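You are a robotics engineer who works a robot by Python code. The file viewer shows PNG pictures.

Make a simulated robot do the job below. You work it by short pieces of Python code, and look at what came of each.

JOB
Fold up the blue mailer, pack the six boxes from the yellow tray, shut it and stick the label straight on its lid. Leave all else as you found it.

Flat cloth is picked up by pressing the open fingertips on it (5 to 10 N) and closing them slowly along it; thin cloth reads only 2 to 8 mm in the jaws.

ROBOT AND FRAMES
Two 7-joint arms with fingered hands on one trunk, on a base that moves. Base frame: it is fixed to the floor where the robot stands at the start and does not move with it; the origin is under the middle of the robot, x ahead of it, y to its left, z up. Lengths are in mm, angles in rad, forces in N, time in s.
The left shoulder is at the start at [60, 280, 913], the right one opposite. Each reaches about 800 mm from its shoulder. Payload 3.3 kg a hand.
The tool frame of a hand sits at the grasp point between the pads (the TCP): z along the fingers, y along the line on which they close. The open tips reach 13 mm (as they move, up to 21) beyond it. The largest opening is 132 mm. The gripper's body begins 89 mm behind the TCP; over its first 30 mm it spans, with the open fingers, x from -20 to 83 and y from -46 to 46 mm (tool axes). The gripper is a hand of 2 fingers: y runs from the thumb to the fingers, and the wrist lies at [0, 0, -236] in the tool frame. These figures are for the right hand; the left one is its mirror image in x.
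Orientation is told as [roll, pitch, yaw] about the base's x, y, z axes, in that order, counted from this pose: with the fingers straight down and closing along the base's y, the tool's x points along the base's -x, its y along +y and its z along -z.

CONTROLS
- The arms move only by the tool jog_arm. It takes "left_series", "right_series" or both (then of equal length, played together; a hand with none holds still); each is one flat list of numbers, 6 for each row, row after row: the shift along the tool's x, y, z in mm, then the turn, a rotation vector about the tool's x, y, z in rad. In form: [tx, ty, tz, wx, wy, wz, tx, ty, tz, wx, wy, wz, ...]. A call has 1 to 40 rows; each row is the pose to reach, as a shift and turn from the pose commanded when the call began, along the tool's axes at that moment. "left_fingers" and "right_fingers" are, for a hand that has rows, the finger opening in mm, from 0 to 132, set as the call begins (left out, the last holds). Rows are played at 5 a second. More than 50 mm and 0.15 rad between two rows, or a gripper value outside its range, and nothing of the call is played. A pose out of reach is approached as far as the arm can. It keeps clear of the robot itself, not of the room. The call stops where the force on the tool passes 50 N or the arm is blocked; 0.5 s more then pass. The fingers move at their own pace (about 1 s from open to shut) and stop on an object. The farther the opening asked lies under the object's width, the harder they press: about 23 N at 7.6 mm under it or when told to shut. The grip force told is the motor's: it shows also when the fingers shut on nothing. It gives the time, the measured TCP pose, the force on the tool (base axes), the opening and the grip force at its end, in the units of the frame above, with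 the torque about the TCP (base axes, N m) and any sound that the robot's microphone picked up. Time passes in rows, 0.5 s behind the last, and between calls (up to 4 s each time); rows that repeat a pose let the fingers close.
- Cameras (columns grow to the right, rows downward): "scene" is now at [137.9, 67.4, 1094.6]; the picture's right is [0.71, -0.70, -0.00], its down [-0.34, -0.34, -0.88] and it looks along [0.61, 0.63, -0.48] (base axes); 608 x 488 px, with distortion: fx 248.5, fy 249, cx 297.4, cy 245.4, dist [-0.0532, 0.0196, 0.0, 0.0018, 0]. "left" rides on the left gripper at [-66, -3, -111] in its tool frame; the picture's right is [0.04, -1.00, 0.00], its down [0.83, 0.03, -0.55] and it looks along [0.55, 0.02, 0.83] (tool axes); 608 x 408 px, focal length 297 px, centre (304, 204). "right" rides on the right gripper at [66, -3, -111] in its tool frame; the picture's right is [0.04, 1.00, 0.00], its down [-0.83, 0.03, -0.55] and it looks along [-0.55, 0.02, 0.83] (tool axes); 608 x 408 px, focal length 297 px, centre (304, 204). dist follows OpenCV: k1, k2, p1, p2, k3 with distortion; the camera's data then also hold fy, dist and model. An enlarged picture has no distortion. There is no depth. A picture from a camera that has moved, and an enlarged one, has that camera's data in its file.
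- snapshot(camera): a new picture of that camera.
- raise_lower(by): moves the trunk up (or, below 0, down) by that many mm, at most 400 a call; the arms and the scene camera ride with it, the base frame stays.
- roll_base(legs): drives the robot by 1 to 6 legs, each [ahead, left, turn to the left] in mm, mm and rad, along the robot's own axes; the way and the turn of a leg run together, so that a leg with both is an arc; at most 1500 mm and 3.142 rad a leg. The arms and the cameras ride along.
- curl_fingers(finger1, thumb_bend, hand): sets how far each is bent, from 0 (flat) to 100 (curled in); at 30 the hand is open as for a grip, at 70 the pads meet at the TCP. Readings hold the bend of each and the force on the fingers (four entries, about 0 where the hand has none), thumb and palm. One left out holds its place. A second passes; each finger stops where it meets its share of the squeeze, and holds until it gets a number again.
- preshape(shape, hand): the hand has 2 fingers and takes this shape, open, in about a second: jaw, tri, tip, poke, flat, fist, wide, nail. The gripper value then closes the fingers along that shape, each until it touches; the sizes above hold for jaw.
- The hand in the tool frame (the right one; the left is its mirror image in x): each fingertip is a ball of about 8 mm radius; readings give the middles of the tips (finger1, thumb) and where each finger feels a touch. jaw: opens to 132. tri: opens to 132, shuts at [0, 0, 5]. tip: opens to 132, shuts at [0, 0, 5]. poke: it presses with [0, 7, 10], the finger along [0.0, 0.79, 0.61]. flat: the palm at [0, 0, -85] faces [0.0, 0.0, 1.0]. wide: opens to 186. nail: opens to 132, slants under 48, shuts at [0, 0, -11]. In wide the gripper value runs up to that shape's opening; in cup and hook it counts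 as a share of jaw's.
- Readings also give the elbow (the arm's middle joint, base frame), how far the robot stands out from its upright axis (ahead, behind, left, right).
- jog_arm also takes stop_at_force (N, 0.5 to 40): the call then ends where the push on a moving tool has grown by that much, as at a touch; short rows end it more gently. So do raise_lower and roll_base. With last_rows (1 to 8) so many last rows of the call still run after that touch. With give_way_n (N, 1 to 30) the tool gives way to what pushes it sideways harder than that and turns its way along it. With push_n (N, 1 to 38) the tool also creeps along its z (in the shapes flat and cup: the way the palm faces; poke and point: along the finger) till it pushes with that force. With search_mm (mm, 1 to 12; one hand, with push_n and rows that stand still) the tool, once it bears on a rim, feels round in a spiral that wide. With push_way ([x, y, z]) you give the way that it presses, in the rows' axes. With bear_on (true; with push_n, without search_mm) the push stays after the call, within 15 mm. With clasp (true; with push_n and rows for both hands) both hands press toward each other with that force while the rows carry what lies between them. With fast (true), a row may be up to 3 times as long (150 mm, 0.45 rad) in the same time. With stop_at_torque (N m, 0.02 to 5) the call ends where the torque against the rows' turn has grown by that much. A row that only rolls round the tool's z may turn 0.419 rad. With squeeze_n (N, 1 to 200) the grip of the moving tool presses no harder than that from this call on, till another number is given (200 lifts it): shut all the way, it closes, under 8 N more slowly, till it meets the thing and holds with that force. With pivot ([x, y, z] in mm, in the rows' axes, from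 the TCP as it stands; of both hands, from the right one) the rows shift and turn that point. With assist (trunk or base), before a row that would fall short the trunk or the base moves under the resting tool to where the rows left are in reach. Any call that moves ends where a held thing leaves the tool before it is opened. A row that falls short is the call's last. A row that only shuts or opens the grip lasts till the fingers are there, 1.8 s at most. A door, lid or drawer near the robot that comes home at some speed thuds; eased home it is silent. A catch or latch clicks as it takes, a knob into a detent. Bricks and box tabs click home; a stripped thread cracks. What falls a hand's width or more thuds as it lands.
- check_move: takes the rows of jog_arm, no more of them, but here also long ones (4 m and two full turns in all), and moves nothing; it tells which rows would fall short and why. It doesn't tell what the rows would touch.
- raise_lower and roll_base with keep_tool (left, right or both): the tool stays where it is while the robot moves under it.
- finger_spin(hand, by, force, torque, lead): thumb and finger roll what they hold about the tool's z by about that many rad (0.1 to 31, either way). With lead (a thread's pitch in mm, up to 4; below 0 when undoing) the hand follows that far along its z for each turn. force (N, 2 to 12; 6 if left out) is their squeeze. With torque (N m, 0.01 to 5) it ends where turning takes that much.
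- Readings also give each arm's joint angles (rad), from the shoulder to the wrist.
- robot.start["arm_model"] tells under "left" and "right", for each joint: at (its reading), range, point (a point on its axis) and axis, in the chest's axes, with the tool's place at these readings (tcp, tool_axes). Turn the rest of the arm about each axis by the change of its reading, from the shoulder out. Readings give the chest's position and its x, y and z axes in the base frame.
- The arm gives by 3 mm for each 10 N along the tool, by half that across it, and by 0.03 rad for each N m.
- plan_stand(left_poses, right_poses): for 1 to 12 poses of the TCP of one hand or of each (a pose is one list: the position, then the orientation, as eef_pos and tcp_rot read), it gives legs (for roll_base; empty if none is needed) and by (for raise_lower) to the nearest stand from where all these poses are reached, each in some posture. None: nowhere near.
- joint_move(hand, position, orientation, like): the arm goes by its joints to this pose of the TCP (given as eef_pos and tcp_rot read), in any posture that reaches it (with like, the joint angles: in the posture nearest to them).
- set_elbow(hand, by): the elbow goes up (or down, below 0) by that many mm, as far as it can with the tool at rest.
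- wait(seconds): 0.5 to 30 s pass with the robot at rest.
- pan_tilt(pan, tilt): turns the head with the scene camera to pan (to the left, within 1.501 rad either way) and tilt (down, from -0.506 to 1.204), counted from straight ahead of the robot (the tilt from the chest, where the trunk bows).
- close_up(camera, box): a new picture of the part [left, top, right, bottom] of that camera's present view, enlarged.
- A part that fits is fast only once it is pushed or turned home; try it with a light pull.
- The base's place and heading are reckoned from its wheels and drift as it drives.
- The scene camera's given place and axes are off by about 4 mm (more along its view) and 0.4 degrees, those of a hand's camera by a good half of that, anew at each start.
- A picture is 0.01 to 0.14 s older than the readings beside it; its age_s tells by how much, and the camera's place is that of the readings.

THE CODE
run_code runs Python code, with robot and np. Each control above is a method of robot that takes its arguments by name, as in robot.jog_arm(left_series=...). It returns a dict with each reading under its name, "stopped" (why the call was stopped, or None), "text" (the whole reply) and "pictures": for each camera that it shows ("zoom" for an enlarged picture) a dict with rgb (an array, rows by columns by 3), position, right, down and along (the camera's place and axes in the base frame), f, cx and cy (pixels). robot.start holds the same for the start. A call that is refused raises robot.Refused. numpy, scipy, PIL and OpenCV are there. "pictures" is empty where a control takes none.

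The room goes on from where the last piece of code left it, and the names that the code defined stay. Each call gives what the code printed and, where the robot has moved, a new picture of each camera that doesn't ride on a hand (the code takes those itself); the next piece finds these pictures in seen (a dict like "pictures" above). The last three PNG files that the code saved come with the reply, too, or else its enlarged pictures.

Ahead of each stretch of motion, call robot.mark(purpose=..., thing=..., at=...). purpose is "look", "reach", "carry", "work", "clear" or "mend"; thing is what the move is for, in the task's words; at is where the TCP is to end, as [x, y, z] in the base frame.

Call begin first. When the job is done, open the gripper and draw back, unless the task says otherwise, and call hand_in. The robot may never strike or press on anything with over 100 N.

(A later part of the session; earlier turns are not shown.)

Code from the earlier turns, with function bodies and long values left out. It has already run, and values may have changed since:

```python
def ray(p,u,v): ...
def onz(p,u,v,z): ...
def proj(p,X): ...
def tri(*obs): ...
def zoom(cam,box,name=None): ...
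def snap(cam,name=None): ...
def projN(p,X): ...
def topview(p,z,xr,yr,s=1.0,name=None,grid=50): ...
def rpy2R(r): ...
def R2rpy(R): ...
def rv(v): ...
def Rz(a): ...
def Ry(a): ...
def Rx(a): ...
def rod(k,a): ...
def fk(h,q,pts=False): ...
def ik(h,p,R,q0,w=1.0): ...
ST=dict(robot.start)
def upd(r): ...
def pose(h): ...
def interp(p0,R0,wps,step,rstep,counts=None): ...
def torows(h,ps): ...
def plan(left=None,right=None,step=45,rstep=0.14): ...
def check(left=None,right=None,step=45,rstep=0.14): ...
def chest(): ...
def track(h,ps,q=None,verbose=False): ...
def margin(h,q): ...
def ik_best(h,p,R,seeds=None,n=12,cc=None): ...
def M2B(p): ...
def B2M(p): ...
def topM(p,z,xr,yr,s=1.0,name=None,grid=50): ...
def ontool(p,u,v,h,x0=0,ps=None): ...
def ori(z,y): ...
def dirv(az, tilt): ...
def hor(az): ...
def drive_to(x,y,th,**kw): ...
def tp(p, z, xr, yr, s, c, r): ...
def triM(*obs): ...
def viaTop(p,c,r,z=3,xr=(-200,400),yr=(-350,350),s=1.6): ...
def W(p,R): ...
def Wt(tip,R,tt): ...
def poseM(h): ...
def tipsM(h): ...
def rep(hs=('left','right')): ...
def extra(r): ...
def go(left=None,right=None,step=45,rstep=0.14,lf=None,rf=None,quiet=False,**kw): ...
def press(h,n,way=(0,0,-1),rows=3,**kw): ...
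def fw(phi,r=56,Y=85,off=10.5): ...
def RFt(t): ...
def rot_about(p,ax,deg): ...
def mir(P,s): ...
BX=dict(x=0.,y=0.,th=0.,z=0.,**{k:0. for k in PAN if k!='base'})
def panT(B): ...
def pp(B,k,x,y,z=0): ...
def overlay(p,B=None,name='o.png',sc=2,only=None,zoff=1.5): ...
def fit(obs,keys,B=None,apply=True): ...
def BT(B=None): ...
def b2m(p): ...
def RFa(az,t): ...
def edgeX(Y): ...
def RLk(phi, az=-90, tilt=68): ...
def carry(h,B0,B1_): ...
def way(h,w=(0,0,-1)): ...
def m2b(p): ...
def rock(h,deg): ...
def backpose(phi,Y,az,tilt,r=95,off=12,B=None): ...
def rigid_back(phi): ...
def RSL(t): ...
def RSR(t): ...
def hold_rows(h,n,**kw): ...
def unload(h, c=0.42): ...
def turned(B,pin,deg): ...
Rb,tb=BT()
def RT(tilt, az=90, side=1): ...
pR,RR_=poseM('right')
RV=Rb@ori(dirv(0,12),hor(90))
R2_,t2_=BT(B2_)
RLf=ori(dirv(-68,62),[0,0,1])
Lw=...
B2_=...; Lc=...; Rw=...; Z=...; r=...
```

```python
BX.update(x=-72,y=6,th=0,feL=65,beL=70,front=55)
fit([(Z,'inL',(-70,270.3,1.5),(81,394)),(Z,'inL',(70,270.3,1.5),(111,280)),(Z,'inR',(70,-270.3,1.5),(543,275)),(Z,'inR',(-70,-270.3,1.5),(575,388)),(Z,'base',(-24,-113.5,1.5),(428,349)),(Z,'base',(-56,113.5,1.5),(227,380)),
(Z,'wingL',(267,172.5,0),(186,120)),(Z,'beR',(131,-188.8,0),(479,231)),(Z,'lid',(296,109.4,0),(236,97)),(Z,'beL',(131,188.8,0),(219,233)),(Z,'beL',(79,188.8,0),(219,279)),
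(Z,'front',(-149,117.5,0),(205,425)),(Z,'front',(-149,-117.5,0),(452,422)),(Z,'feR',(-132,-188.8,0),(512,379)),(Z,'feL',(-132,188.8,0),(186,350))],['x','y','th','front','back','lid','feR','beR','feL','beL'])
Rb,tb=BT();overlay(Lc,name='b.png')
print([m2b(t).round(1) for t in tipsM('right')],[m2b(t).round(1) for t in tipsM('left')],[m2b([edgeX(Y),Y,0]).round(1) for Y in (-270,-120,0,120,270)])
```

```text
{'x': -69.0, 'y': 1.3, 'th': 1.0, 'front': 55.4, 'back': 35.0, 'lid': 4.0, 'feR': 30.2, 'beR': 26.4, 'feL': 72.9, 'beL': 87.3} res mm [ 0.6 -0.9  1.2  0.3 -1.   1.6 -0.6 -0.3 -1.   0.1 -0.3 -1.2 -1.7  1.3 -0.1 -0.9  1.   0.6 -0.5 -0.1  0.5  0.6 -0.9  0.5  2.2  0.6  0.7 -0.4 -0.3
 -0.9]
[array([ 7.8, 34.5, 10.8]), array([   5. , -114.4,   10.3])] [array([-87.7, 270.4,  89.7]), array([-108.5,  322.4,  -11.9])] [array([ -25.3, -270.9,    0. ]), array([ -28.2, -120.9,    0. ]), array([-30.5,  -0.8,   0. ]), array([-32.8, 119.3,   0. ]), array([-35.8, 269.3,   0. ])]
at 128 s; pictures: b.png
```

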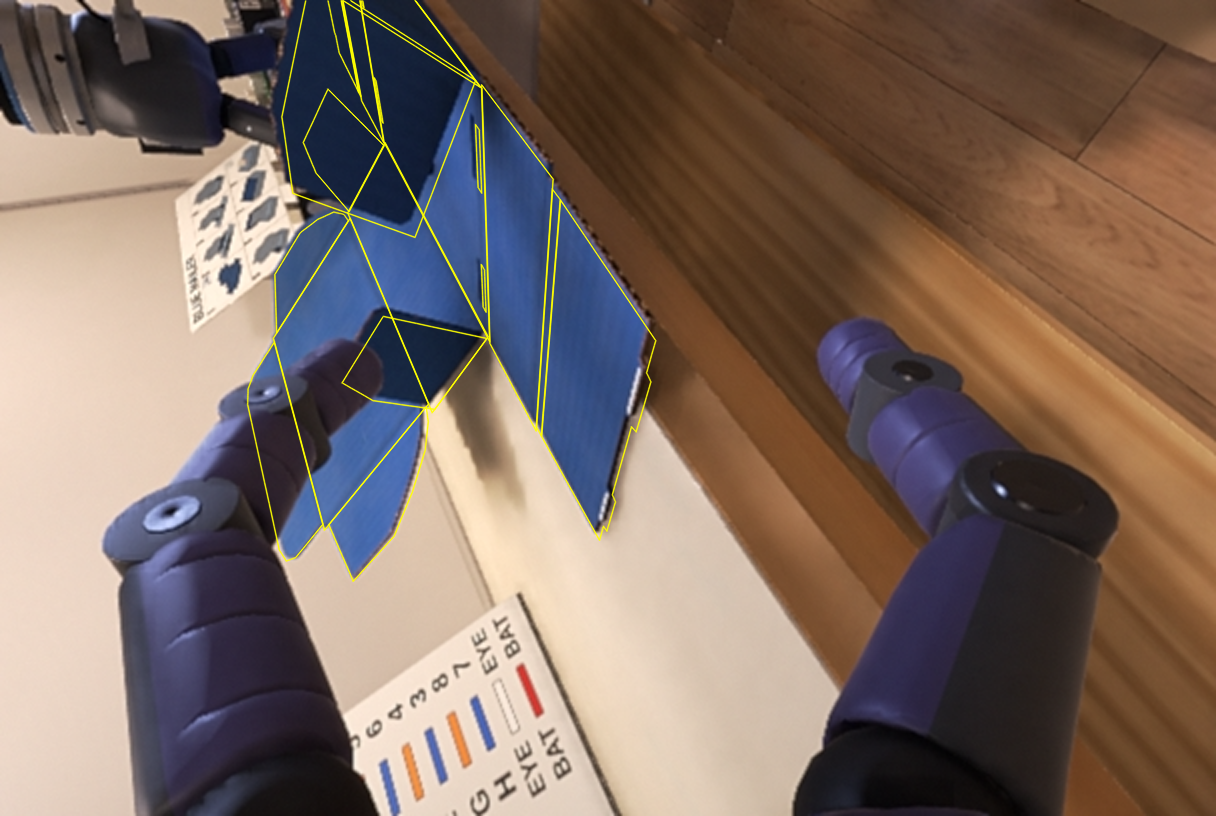

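```python
def sidept(phi,X,s=1,r=132,off=10.5):
    a=np.radians(phi);return np.array([X,s*(121+r*np.cos(a)+off*np.sin(a)),1.6+r*np.sin(a)-off*np.cos(a)])
def RTh(tilt,s=1,az=90): # thin way: s=+1 left hand pointing right, -1 right hand pointing left; finger leading
    a=-s*az;t=np.radians(tilt);return BT()[0]@ori(dirv(a,tilt),np.cos(t)*hor(a)+[0,0,np.sin(t)])
F100=[0,57,6]
La=[Wt(b2m([-80,298,25]),RTh(62,1,74),F100),Wt(b2m([-60,288,-30]),RTh(62,1,78),F100),Wt(b2m([-53,246,-35]),RTh(62,1,78),F100)]
Lb=[Wt(b2m([-53,246,0]),RTh(62,1,78),F100)]+[Wt(b2m(sidept(ph,-50)),RTh(t,1,80),F100) for ph,t in ((20,61),(35,59),(50,56),(65,53),(80,50),(95,47),(108,45))]
r=check(La+Lb,step=30)
if 'short' not in r['text']:
    robot.mark(purpose='reach',thing='under the left side panel',at=La[-1][0].tolist())
    r=go(La,step=40,quiet=True)
    if not r['stopped']:
        robot.mark(purpose='work',thing='fold the left side up',at=Lb[-1][0].tolist())
        r=go(Lb,step=24);rep(('right',))
    Z=zoom('scene',[130,120,440,368],'a.png');Rc=snap('right','b.png');Lc=snap('left','c.png')
```

```text
check 23 rows: every row is in reach
left fingertips at the last pose, as now bent (base frame): [[417.0, 515.0, 953.0], [382.0, 590.0, 871.0]]
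   | right_touch: [[4.3, 83.8, 8.1], [2.1, -77.0, 10.4]]
   | left joints allow a turn about the tool's z of: [3.84, -2.618]
   | left_touch: [[-4.8, 62.0, 14.1], -]
   | right_touch: [[3.9, 82.0, 9.3], [2.2, -77.0, 10.7]]
   | left joints allow a turn about the tool's z of: [4.189, -1.745]
t 133.8 stopped: None
left M [-128.2  135.6   92.6] z [ 0.13 -0.7  -0.7 ] y [ 0.13 -0.69  0.71] F [ 0.3  1.4 -0.7] w 101.5 g 0.1 tips [array([-120.2,   91.6,  129.8]), array([-135.9,  172.3,   46.8])] ff [1.3, 0.0, 0.1, 0.1, 0.0, 0.0] q [ 1.23  1.19 -1.6   2.51 -0.65 -0.21  1.24]
t 133.8 stopped: None
right M [-64.3 -39.2  12.9] z [ 0.18 -0.   -0.98] y [-0.  1. -0.] F [ 1.5 -3.7 13.2] w 134.7 g 0.1 tips [array([-64.1,  37.6,   9. ]), array([ -63.5, -114.3,    8.8])] ff [6.6, 0.0, 0.0, 0.0, 8.6, 0.0] q [ 1.64 -0.14 -1.92  1.81 -1.28 -0.21  1.95]
at 134 s; pictures: scene, a.png, b.png, c.png
```

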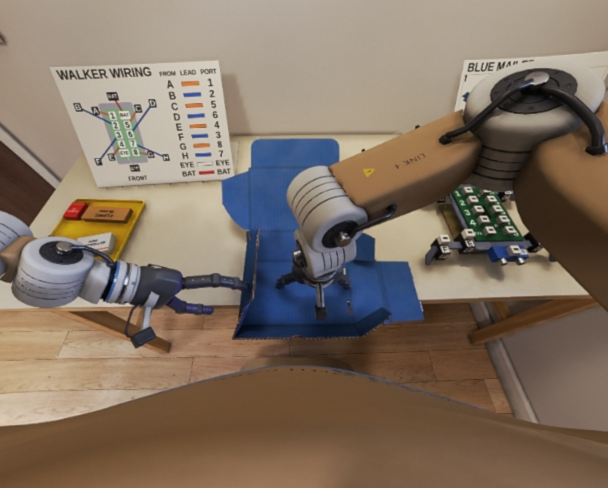

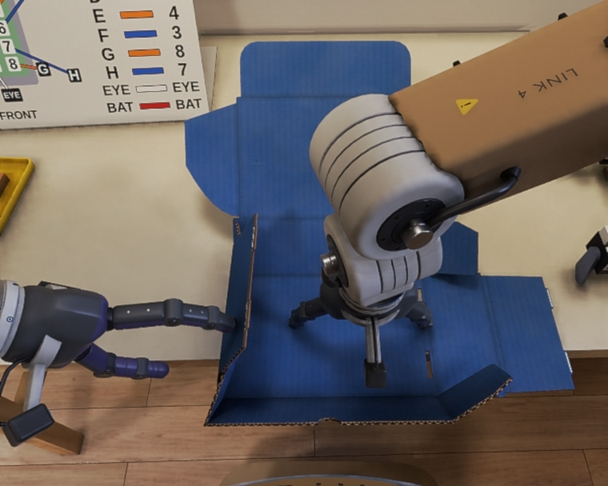

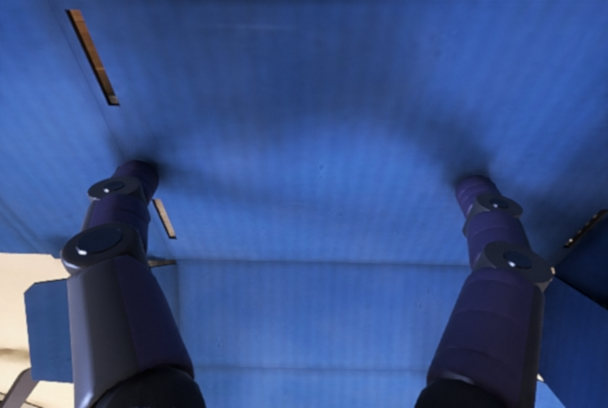

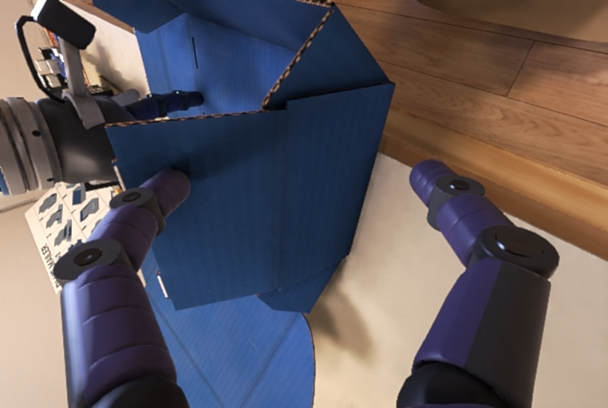

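```python
import inspect
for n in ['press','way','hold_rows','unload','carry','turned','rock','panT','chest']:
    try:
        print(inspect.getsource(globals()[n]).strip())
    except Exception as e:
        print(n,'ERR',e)
print({k:v for k,v in ST.items() if k not in('text',)})
S=zoom('scene',[130,120,440,368],'a.png');L=snap('left','b.png');R_=snap('right','c.png')
```

```text
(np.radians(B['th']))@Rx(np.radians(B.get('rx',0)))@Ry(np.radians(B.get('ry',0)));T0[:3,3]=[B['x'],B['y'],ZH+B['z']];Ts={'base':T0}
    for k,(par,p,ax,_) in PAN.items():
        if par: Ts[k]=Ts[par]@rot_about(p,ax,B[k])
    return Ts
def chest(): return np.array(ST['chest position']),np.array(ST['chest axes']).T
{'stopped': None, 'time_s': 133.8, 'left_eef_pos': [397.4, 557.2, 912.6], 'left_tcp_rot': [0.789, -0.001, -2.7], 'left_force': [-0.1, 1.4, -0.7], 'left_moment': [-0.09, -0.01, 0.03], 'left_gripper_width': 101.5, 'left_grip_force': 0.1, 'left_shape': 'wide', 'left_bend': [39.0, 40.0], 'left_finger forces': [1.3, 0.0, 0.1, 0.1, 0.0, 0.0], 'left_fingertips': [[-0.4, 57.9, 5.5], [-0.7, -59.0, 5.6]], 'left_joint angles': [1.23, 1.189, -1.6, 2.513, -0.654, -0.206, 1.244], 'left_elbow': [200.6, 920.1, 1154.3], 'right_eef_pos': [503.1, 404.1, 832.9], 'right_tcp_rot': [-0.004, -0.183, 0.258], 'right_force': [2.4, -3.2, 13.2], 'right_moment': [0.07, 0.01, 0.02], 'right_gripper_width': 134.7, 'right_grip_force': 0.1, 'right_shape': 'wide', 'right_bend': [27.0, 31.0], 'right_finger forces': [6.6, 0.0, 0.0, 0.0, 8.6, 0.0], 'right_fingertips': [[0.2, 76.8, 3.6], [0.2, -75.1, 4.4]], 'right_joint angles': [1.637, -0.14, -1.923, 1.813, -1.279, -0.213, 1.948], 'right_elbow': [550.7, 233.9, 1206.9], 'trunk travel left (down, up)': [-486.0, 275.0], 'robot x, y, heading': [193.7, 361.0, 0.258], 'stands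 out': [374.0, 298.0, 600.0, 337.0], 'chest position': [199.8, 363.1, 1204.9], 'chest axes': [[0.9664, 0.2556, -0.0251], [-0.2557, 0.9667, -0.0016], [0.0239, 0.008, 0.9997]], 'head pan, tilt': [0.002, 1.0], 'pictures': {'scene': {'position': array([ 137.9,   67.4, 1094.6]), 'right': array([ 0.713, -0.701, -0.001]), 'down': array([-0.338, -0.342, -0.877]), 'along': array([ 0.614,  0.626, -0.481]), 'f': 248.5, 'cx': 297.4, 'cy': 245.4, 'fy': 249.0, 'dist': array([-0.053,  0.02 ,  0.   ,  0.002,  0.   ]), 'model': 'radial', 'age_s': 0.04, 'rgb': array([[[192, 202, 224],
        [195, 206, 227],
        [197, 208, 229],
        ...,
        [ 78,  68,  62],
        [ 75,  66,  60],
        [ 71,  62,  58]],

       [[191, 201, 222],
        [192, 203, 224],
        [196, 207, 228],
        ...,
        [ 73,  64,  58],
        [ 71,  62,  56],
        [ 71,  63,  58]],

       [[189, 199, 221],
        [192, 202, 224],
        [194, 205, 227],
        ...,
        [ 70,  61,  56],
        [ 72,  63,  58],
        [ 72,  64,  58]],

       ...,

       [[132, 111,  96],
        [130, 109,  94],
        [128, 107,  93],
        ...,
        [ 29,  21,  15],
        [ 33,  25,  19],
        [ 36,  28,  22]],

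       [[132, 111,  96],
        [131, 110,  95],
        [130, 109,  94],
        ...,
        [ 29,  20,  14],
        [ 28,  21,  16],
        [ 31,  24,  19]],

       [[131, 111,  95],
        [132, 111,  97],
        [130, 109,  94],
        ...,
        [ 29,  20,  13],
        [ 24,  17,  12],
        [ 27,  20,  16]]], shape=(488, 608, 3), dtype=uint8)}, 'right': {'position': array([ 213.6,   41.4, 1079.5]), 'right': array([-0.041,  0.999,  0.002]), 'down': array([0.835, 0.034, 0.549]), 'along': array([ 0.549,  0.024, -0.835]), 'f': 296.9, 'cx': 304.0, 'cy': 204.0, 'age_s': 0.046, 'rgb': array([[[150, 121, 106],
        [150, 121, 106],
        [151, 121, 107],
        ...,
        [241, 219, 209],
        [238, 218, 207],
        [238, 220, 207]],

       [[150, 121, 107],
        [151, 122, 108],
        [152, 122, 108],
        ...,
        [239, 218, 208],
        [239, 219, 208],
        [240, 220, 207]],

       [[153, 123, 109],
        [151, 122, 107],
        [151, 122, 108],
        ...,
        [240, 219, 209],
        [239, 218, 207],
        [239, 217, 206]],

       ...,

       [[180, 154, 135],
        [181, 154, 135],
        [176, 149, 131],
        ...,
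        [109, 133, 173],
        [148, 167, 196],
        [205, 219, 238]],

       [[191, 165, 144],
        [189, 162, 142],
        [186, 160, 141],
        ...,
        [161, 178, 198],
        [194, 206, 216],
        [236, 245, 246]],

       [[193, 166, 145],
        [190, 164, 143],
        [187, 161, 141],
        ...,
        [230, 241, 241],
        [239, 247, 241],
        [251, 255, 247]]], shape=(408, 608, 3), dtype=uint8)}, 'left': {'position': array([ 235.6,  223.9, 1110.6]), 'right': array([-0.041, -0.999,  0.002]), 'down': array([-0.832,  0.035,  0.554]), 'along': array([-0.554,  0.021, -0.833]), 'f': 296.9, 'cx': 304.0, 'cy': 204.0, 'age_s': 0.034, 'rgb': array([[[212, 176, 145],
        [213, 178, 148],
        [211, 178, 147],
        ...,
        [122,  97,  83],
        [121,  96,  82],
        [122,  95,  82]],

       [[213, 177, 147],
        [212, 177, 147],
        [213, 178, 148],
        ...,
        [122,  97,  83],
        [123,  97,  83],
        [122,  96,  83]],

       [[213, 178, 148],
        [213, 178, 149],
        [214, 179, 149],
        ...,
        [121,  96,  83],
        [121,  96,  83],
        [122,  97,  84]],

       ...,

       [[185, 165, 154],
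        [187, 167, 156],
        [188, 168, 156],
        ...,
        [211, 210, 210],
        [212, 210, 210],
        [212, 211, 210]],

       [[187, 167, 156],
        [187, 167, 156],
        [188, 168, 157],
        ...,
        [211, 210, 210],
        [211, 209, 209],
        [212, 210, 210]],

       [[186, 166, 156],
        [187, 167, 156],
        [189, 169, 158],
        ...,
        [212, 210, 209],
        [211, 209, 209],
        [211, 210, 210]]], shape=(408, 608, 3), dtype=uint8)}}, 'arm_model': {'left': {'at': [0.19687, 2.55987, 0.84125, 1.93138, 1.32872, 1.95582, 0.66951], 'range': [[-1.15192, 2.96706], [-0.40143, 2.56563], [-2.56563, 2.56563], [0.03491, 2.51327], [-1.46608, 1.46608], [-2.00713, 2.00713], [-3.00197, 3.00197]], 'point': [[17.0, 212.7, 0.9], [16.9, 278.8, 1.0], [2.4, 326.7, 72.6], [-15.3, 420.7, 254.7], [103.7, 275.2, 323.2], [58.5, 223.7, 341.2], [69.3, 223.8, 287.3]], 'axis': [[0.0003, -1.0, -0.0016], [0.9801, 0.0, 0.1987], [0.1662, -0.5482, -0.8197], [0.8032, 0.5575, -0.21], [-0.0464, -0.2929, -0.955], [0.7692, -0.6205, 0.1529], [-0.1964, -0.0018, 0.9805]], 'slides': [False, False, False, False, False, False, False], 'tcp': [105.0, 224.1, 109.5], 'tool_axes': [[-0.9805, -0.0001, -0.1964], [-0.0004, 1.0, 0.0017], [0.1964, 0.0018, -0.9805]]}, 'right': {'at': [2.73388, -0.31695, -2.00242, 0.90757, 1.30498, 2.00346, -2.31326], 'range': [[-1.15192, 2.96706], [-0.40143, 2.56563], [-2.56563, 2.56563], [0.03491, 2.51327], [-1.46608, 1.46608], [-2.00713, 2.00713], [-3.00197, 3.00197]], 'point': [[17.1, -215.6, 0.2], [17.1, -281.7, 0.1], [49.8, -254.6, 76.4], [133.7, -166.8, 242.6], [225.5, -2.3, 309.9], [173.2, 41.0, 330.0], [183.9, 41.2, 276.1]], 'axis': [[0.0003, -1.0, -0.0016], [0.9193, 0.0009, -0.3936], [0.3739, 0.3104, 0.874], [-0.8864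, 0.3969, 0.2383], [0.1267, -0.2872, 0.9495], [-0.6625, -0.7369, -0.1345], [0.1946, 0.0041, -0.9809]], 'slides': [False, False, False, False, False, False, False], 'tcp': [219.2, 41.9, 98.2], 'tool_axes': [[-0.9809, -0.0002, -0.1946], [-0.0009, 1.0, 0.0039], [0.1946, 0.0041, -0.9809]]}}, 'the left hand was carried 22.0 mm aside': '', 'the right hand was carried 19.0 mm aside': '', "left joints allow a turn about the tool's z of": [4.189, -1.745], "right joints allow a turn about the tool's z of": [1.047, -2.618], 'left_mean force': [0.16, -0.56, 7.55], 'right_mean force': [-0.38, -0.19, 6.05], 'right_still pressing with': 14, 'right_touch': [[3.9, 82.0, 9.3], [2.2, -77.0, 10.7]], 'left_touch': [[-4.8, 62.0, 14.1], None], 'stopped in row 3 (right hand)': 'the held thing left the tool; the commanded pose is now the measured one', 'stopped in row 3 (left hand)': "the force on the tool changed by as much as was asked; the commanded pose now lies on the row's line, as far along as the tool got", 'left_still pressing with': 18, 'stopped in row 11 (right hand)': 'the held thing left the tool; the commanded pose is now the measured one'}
at 134 s; pictures: a.png, b.png, c.png
```

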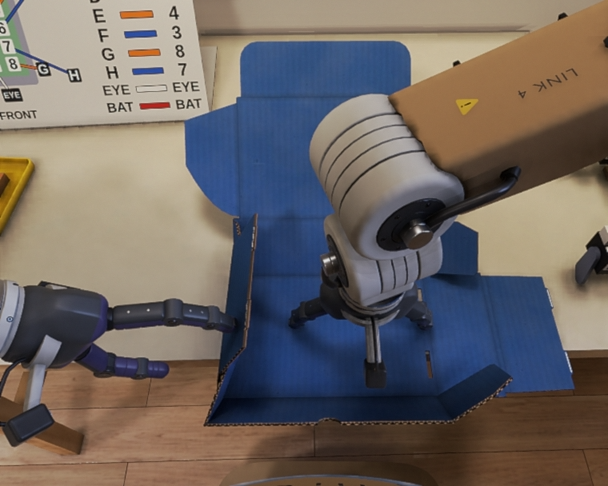

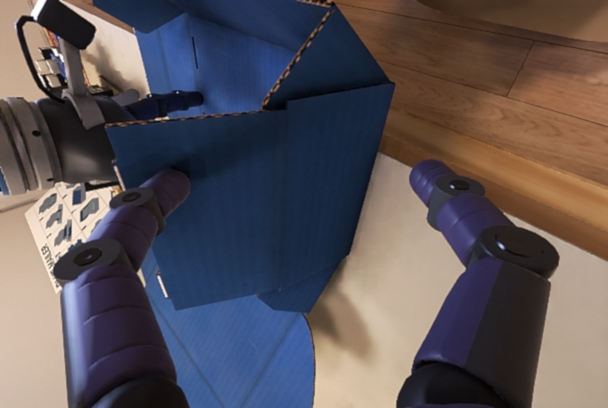

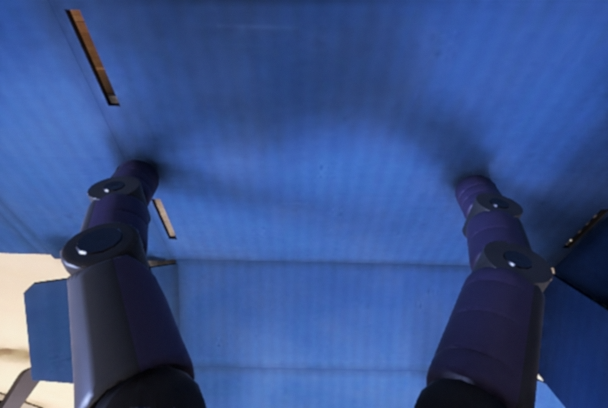

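```python
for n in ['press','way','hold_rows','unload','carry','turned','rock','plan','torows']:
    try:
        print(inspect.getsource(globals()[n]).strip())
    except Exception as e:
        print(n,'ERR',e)
ST.pop('pictures',None);ST.pop('arm_model',None)
BX['outL']=105
overlay(S,name='a.png');overlay(L,name='b.png')
```

```text
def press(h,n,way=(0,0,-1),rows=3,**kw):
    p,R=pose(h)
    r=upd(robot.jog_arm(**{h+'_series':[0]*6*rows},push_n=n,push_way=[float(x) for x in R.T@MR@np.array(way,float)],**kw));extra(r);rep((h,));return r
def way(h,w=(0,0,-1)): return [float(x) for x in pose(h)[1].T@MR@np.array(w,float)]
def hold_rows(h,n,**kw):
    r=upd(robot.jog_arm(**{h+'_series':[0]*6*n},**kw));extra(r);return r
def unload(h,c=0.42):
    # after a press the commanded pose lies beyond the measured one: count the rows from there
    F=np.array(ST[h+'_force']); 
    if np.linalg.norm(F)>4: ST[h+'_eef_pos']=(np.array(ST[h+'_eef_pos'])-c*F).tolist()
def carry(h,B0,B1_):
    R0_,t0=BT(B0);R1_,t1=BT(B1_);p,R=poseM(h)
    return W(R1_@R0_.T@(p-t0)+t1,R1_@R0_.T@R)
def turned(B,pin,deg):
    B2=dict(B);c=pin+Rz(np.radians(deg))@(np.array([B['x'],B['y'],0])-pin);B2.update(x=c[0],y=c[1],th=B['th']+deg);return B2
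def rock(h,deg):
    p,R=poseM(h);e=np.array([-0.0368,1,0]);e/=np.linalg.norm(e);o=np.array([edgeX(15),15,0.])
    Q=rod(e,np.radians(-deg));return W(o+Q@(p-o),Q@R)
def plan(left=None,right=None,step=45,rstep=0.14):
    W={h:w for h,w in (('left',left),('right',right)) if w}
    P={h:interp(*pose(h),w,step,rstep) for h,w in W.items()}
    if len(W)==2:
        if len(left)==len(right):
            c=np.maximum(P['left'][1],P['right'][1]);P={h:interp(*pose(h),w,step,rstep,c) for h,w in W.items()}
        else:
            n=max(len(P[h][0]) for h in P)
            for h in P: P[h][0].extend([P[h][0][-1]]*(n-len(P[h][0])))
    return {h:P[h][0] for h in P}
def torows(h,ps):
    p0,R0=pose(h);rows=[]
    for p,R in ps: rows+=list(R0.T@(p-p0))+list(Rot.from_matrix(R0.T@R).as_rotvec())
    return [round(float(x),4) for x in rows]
at 134 s; pictures: a.png, b.png
```

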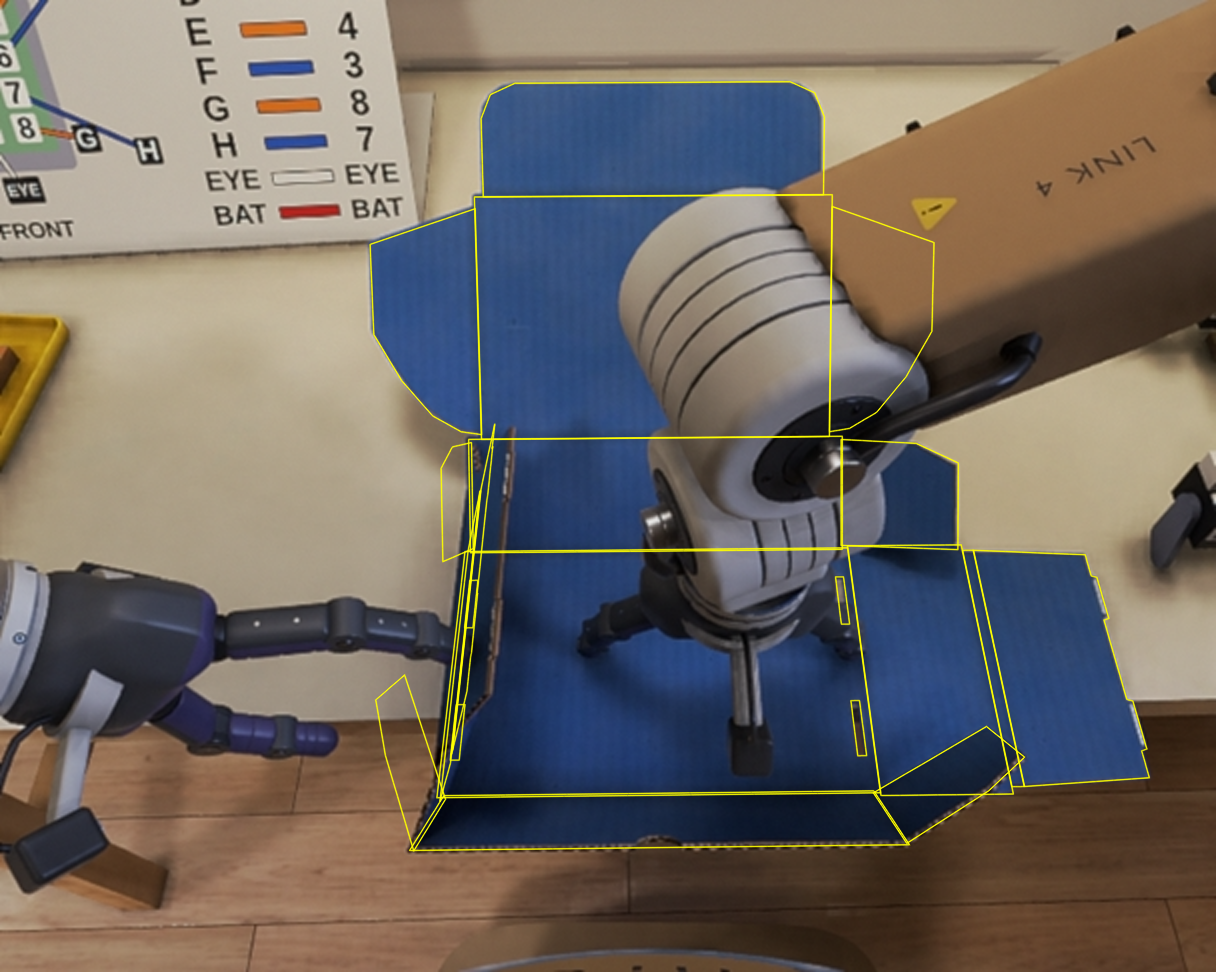

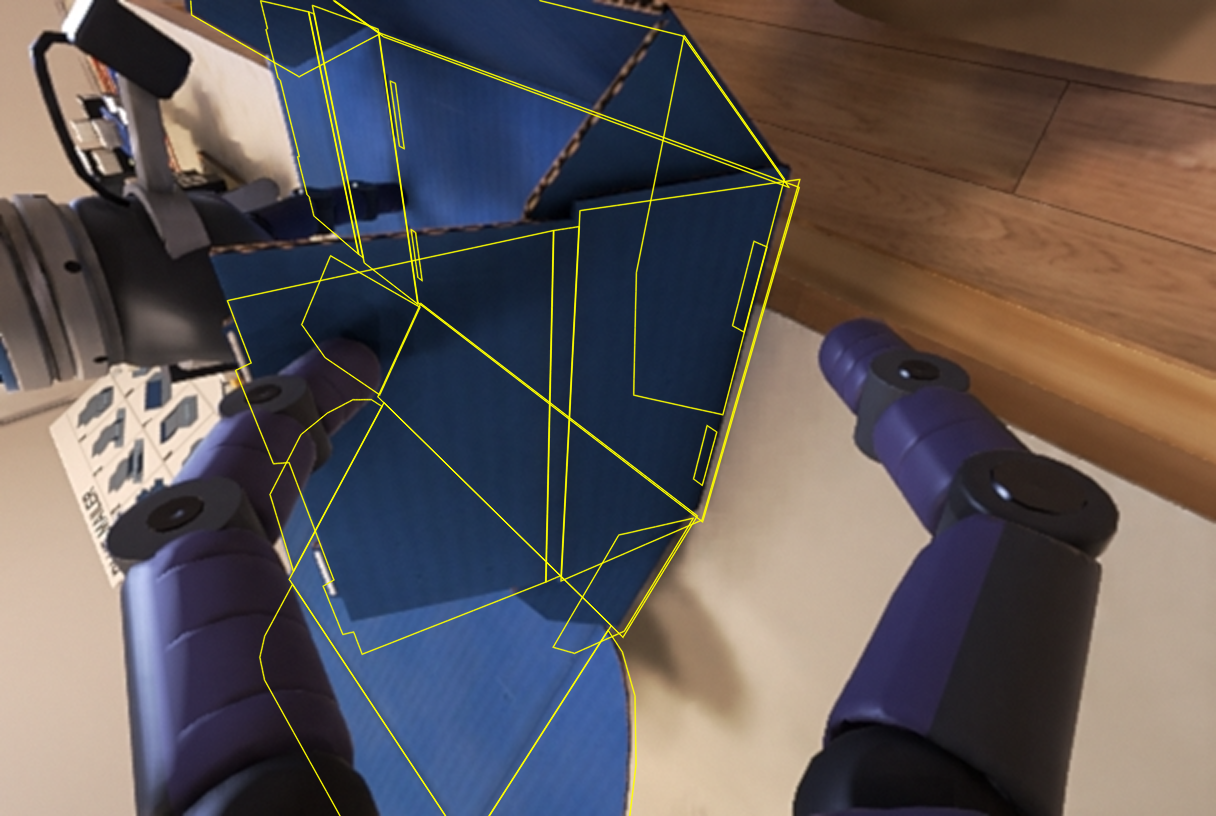

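```python
F0=snap('scene','a.png')
Z=zoom('scene',[380,170,560,320],'b.png')
topM(Z,20,(-130,260),(-560,-150),2.0,'c.png')
print(BT())
```

```text
(array([[ 1.   , -0.017,  0.   ],
       [ 0.017,  1.   ,  0.   ],
       [ 0.   ,  0.   ,  1.   ]]), array([-68.999,   1.338,   0.   ]))
at 134 s; pictures: a.png, b.png, c.png
```

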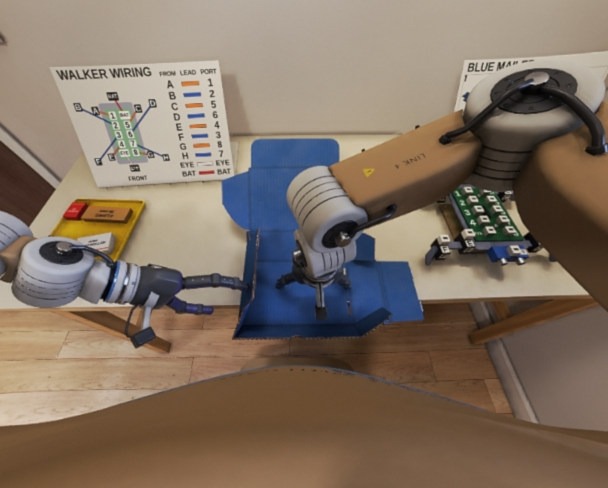

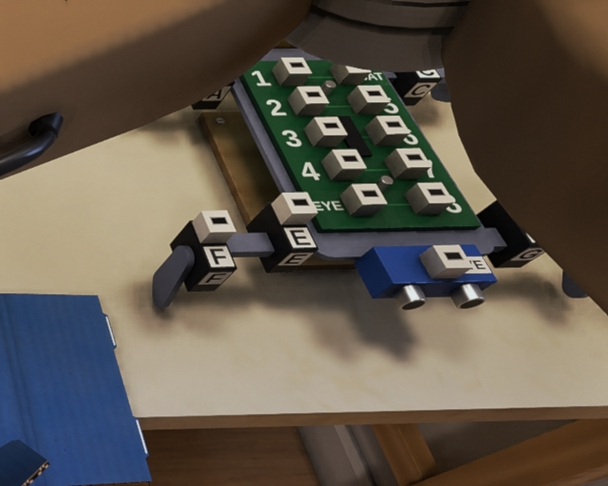

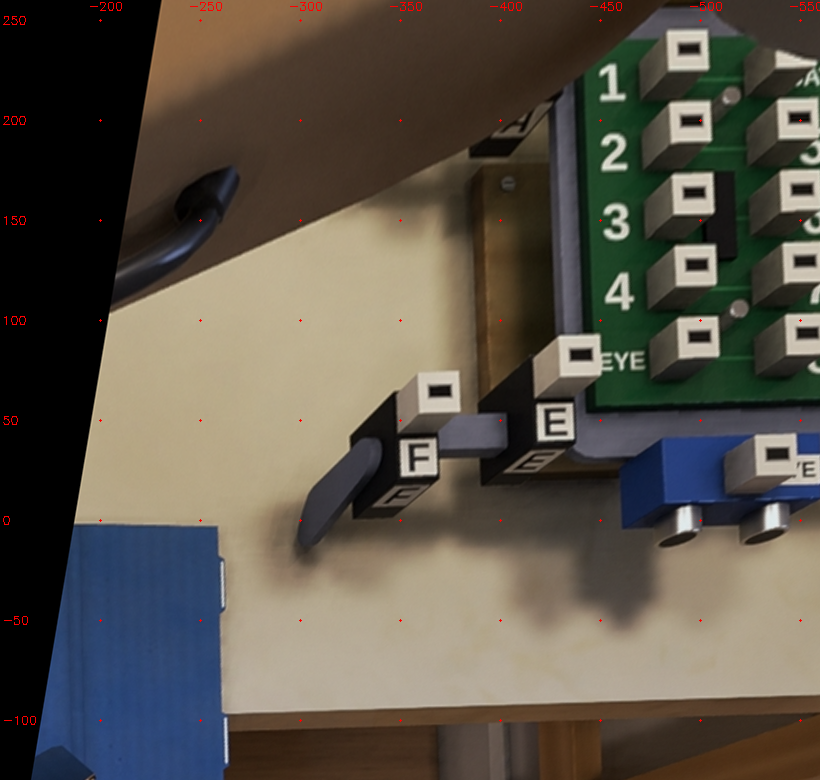

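```python
print('left tips box',[m2b(t).round(1) for t in tipsM('left')])
print('right tips box',[m2b(t).round(1) for t in tipsM('right')])
Rb,tb=BT()
def Wb(tip,R,tt=(0,0,0)): return Wt(b2m(tip),R,tt)
LA=[Wb(sidept(ph,X,1,r),RTh(t,1,az),F100) for ph,X,r,t,az in [(97,-48,134,44,82),(84,-42,136,41,84),(71,-35,139,37,87),(58,-28,143,32,90)]]
LB=[Wb([-18,214,150],RTh(22,1,90),F100),Wb([-5,150,178],RTh(8,1,90),F100),Wb([0,70,178],RTh(0,1,90),F100),Wb([0,-15,140],RTh(0,1,90),F100),Wb([0,-36,70],RTh(0,1,90),F100),Wb([0,-36,14],RTh(0,1,90),F100)]
TW=[0,0,-12]
pR,RR=poseM('right')
RB=[W(pR+[0,-4,80],RR),Wb([5,-110,125],Rb@ori(dirv(60,25),hor(70)),TW),Wb([8,-170,125],Rb@ori(dirv(80,45),hor(30)),TW),Wb([10,-200,105],RSR(57),TW),Wb([10,-202,62],RSR(60),TW),Wb([9,-197,32],RSR(60),TW)]
RC=[Wb([7,-145,14],RSR(60),TW),Wb([6,-110,11],RSR(60),TW),Wb([3,-110,25],RSR(60),TW),Wb([0,-110,42],RSR(60),TW)]
check(left=LA+LB);check(right=RB+RC)
q,e=track('left',plan(LA+LB)['left']);print(q.round(2),e)
q,e=track('right',plan(None,RB+RC)['right'],verbose=True)
```

```text
left tips box [array([-49.6,  91.1, 129.8]), array([-63.9, 172.1,  46.8])]
right tips box [array([ 5.5, 36.2,  9. ]), array([   3.5, -115.7,    8.8])]
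check 17 rows: left hand would fall short: row 13, 14, 15, 16, 17 (row 13: the arm would meet the other arm; short by 16.0 mm and 0.0 rad; the last pose is in reach with the trunk moved by -350.0 mm; with assist the robot looks for a place from which the rows are in reach)
left fingertips at the last pose, as now bent (base frame): [[500.0, 406.0, 833.0], [468.0, 519.0, 834.0]]
check 25 rows: every row is in reach
right fingertips at the last pose, as now bent (base frame): [[588.0, 370.0, 849.0], [441.0, 330.0, 850.0]]
[ 1.66 -0.14 -1.91  1.63 -1.22  0.04  1.78] 0.003975409535076261
[ 1.73 -0.12 -1.84  1.87 -1.33 -0.12  1.98] 0.0
[ 1.82 -0.09 -1.76  1.92 -1.38 -0.02  2.01] 0.0
[ 1.8   0.07 -1.73  2.06 -1.33 -0.09  2.07] 0.0
[ 1.78  0.22 -1.71  2.18 -1.28 -0.15  2.11] 0.0
[ 1.75  0.39 -1.69  2.28 -1.22 -0.2   2.11] 0.0
[ 1.71  0.56 -1.67  2.36 -1.15 -0.25  2.08] 0.0
[ 1.68  0.64 -1.65  2.35 -1.1  -0.21  2.09] 0.0
[ 1.65  0.73 -1.64  2.34 -1.05 -0.17  2.1 ] 0.0
[ 1.61  0.81 -1.63  2.33 -1.   -0.12  2.12] 0.0
[ 1.58  0.89 -1.62  2.31 -0.95 -0.08  2.14] 0.0
[ 1.54  0.96 -1.62  2.3  -0.89 -0.04  2.16] 0.0
[ 1.51  1.03 -1.61  2.29 -0.84  0.    2.19] 0.0
[ 1.47  1.09 -1.61  2.27 -0.78  0.05  2.23] 0.0
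[ 1.43  1.15 -1.61  2.26 -0.72  0.09  2.27] 0.0
[ 1.4   1.17 -1.62  2.19 -0.69  0.19  2.29] 0.0
[ 1.36  1.19 -1.63  2.12 -0.65  0.3   2.32] 0.0
[ 1.32  1.2  -1.64  2.05 -0.62  0.4   2.35] 0.0
[ 1.28  1.2  -1.64  1.98 -0.59  0.5   2.4 ] 0.0
[ 1.16  1.15 -1.69  1.84 -0.48  0.55  2.28] 0.0
[ 1.1   1.09 -1.72  1.77 -0.43  0.55  2.23] 0.0
[ 1.07  1.03 -1.71  1.78 -0.39  0.48  2.26] 0.0
[ 1.04  0.97 -1.71  1.78 -0.37  0.41  2.27] 0.0
[ 1.02  0.88 -1.7   1.79 -0.35  0.32  2.31] 0.0
[ 1.04  0.91 -1.69  1.85 -0.36  0.3   2.33] 0.0
[ 1.07  0.94 -1.68  1.91 -0.38  0.28  2.37] 0.0
at 134 s; pictures: scene
```

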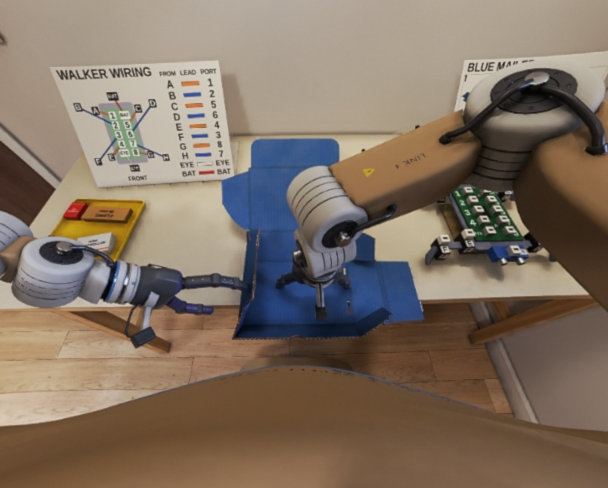

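```python
def armpts(h,q):
    c,C=chest();_,_,P=fk(h,q,True);return np.array([m2b(B2M(c+C@p)) for p in P]).round(0)
print('right now',armpts('right',ST['right_joint angles']))
P=plan(LA+LB)['left'];q,e=track('left',P);print(q.round(2));print(armpts('left',q))
def lean(R,deg): return Rb@Ry(np.radians(-deg))@Rb.T@R   # wrist toward the robot
for ln in (6,10):
    Rl=lean(RTh(0,1,90),ln);print(Rl[:,2].round(2))
    q2,e=track('left',[Wb([0,-36,14],Rl,F100)],q);print(ln,q2.round(2));print(armpts('left',q2)[3:])
Pr=plan(None,RB+RC[:2])['right'];qr,e=track('right',Pr);print(armpts('right',qr))
```

```text
right now [[-285. -215.  385.]
 [-286. -281.  385.]
 [-199. -270.  389.]
 [  -0. -217.  388.]
 [ -41.  -35.  317.]
 [ -42.  -40.  247.]
 [ -32.  -40.  193.]]
[ 1.66 -0.14 -1.91  1.63 -1.22  0.04  1.78]
[[-279.  214.  385.]
 [-279.  280.  385.]
 [-192.  267.  390.]
 [   5.  210.  394.]
 [  -3.   22.  327.]
 [   0.   21.  256.]
 [   0.   21.  201.]]
[ 0.1   0.   -0.99]
6 [ 1.67 -0.16 -1.92  1.73 -1.24 -0.08  1.89]
[[  4. 204. 396.]
 [-27.  19. 326.]
 [-25.  21. 255.]
 [-20.  21. 200.]]
[ 0.17  0.   -0.98]
10 [ 1.67 -0.18 -1.93  1.79 -1.26 -0.16  1.97]
[[  2. 197. 397.]
 [-44.  17. 323.]
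 [-42.  21. 253.]
 [-32.  21. 199.]]
[[-285. -215.  385.]
 [-286. -281.  385.]
 [-240. -349.  355.]
 [-117. -490.  270.]
 [  -9. -354.  171.]
 [   6. -304.  123.]
 [   6. -257.   96.]]
at 134 s; pictures: none, as the robot has not moved
```

```python
robot.mark(purpose='clear',thing='left side flap of the blue mailer',at=[float(x) for x in LA[-1][0]])
r=go(left=LA,step=30)
rep(('right',))
S=zoom('scene',[130,120,440,368],'a.png');L=snap('left','b.png')
```

```text
| right_touch: [[4.1, 82.0, 9.6], [1.7, -76.6, 10.0]]
   | left joints allow a turn about the tool's z of: [4.014, -1.92]
t 136.5 stopped: None
left M [-101.6  257.2   93.3] z [ 0.01 -0.53 -0.85] y [ 0.02 -0.85  0.53] F [-0.4  0.5 -0.6] w 101.4 g 0.0 tips [array([-101. ,  205.1,  119.1]), array([-103.1,  304.3,   57.5])] ff [0.2, 0.0, 0.0, 0.0, 0.1, 0.0] q [ 1.42  1.34 -1.5   2.29 -1.06  0.22  1.  ]
t 136.5 stopped: None
right M [-64.4 -39.3  12.8] z [ 0.18 -0.   -0.98] y [-0.  1. -0.] F [ 1.2 -3.3 14.6] w 134.2 g 0.1 tips [array([-63.5,  37.3,  10.4]), array([ -63.6, -114.4,    8.6])] ff [7.7, 0.0, 0.0, 0.0, 8.8, 0.1] q [ 1.64 -0.14 -1.92  1.81 -1.28 -0.21  1.95]
at 137 s; pictures: scene, a.png, b.png
```

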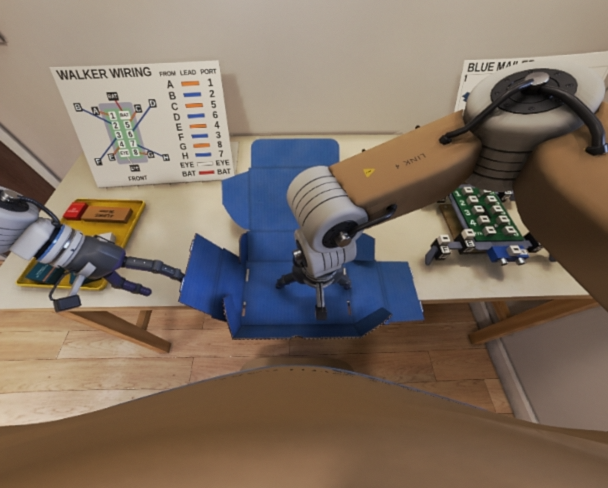

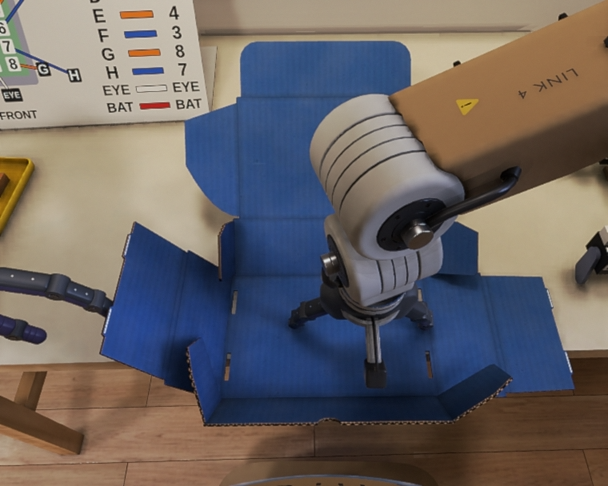

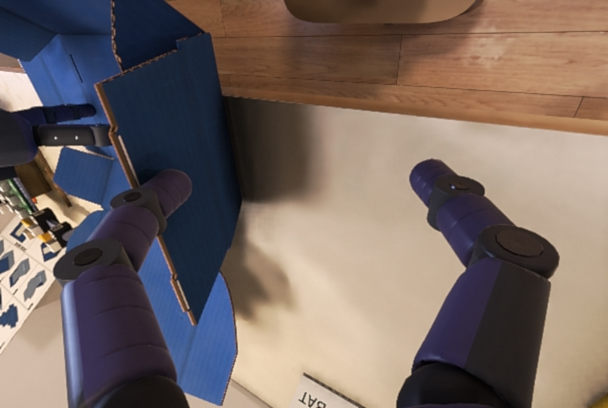

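```python
unload('right')
pR,RR=poseM('right')
RLh=lean(RTh(0,1,90),9)
LB=[Wb([-22,236,126],RTh(28,1,90),F100),Wb([-8,205,180],lean(RTh(14,1,90),2),F100),Wb([0,80,182],lean(RTh(2,1,90),5),F100),Wb([2,-20,140],lean(RTh(0,1,90),8),F100),Wb([2,-36,70],RLh,F100),Wb([2,-36,14],RLh,F100)]
RB=[W(pR+[0,-4,84],RR),Wb([5,-110,128],Rb@ori(dirv(60,25),hor(70)),TW),Wb([8,-170,135],Rb@ori(dirv(80,45),hor(30)),TW),Wb([10,-200,105],RSR(57),TW),Wb([10,-202,62],RSR(60),TW),Wb([9,-197,32],RSR(60),TW)]
c=check(left=LB,right=RB,rstep=0.145)
if 'short' not in c['text']:
    robot.mark(purpose='reach',thing='base and walls of the blue mailer',at=[float(x) for x in LB[-1][0]])
    r=go(left=LB,right=RB,rstep=0.145,rf=186)
    print([m2b(t).round(1) for t in tipsM('right')],ST['right_fingertips'])
    S=zoom('scene',[130,120,440,368],'a.png');L=snap('left','b.png');R_=snap('right','c.png')
```

```text
check 21 rows: every row is in reach
left fingertips at the last pose, as now bent (base frame): [[502.0, 407.0, 832.0], [470.0, 520.0, 834.0]]
right fingertips at the last pose, as now bent (base frame): [[621.0, 287.0, 846.0], [474.0, 248.0, 846.0]]
   | left joints allow a turn about the tool's z of: [1.396, -1.047]
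   | right joints allow a turn about the tool's z of: [0.698, -5.411]
t 141.8 stopped: None
left M [-68.1  22.4  20.3] z [ 0.15  0.01 -0.99] y [ 0.02 -1.   -0.01] F [0.3 0.3 0.4] w 101.5 g 0.0 tips [array([-66.4, -35.4,  14.5]), array([-69.2,  81.4,  15. ])] ff [0.0, 0.1, 0.0, 0.0, 0.1, 0.1] q [ 1.77 -0.22 -2.02  1.81 -1.12 -0.08  2.01]
right M [ -56.4 -185.9   27.4] z [-0.02  0.86 -0.5 ] y [ 1.    0.02 -0.01] F [-0.1  0.8  0.1] w 185.2 g 0.1 tips [array([  45.1, -195.4,   34.1]), array([-156.9, -200.8,   35.1])] ff [0.0, 0.0, 0.1, 0.0, 0.1, 0.0] q [ 1.2   1.1  -1.86  1.81 -0.34  0.54  2.28]
[array([ 110.7, -198.7,   34.1]), array([ -91.4, -200.6,   35.1])] [[0.5, 101.3, -13.5], [-0.3, -100.7, -14.9]]
at 142 s; pictures: scene, a.png, b.png, c.png
```

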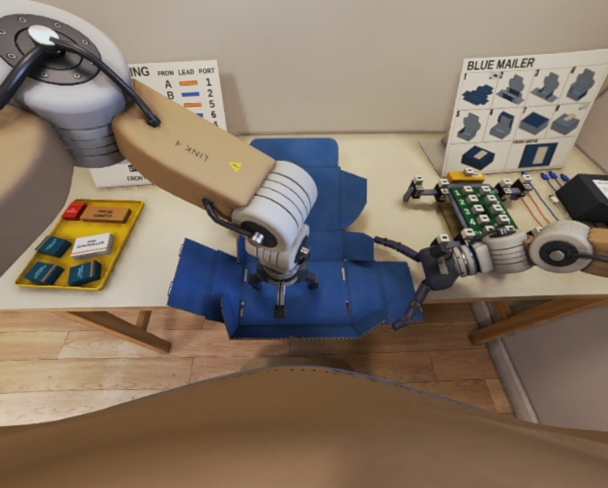

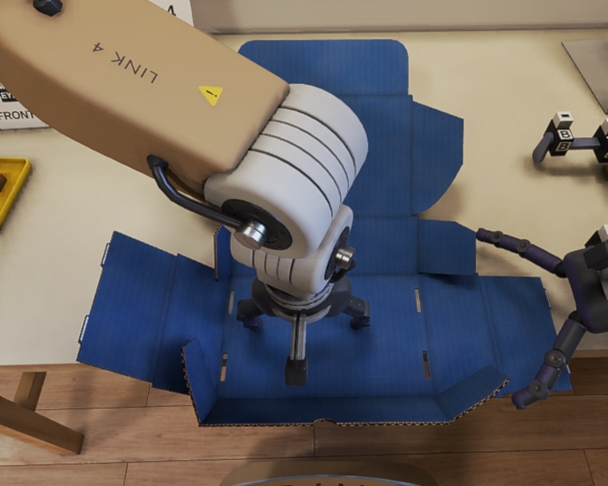

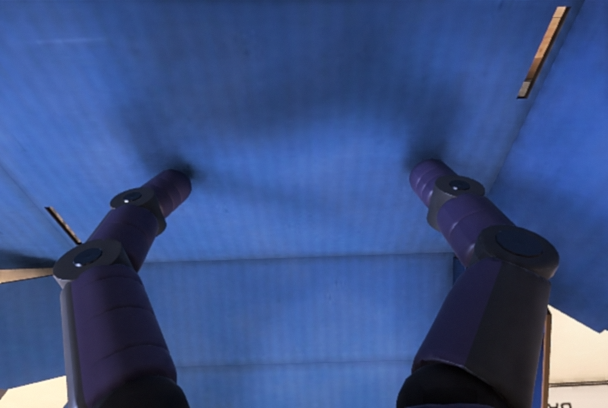

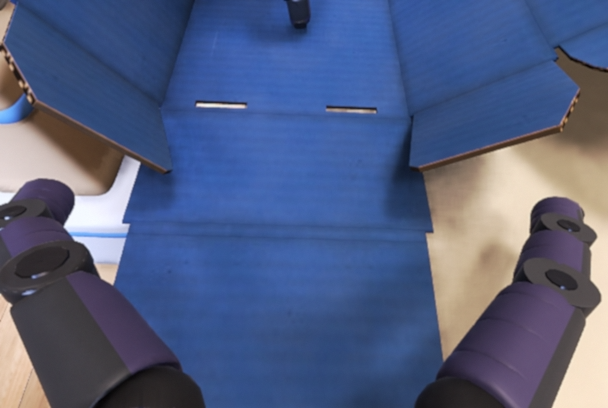

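```python
robot.mark(purpose='work',thing='base of the blue mailer (hold it down)',at=[float(x) for x in pose('left')[0]+[0,0,-5]])
r=press('left',11,rows=4,bear_on=True)
S=zoom('scene',[130,120,440,368],'a.png');R_=snap('right','c.png')
overlay(S,name='a.png');overlay(R_,name='c.png')
```

```text
| left_mean force: [-0.53, 0.54, 6.34]
   | left_touch: [[-5.0, 60.8, 12.7], [-5.1, -63.6, 13.2]]
   | right_mean force: [-0.07, 0.15, -0.07]
   | left joints allow a turn about the tool's z of: [1.222, -1.047]
t 142.8 stopped: None
left M [-68.4  21.7  15.2] z [ 0.15 -0.   -0.99] y [ 0.02 -1.    0.  ] F [-0.3  0.8  9.2] w 99.1 g 0.1 tips [array([-66.6, -36.7,  10.5]), array([-68.3,  79.9,  10.1])] ff [5.4, 0.0, 0.0, 0.0, 3.9, 0.0] q [ 1.76 -0.21 -2.03  1.81 -1.11 -0.09  2.  ]
at 143 s; pictures: scene, a.png, c.png
```

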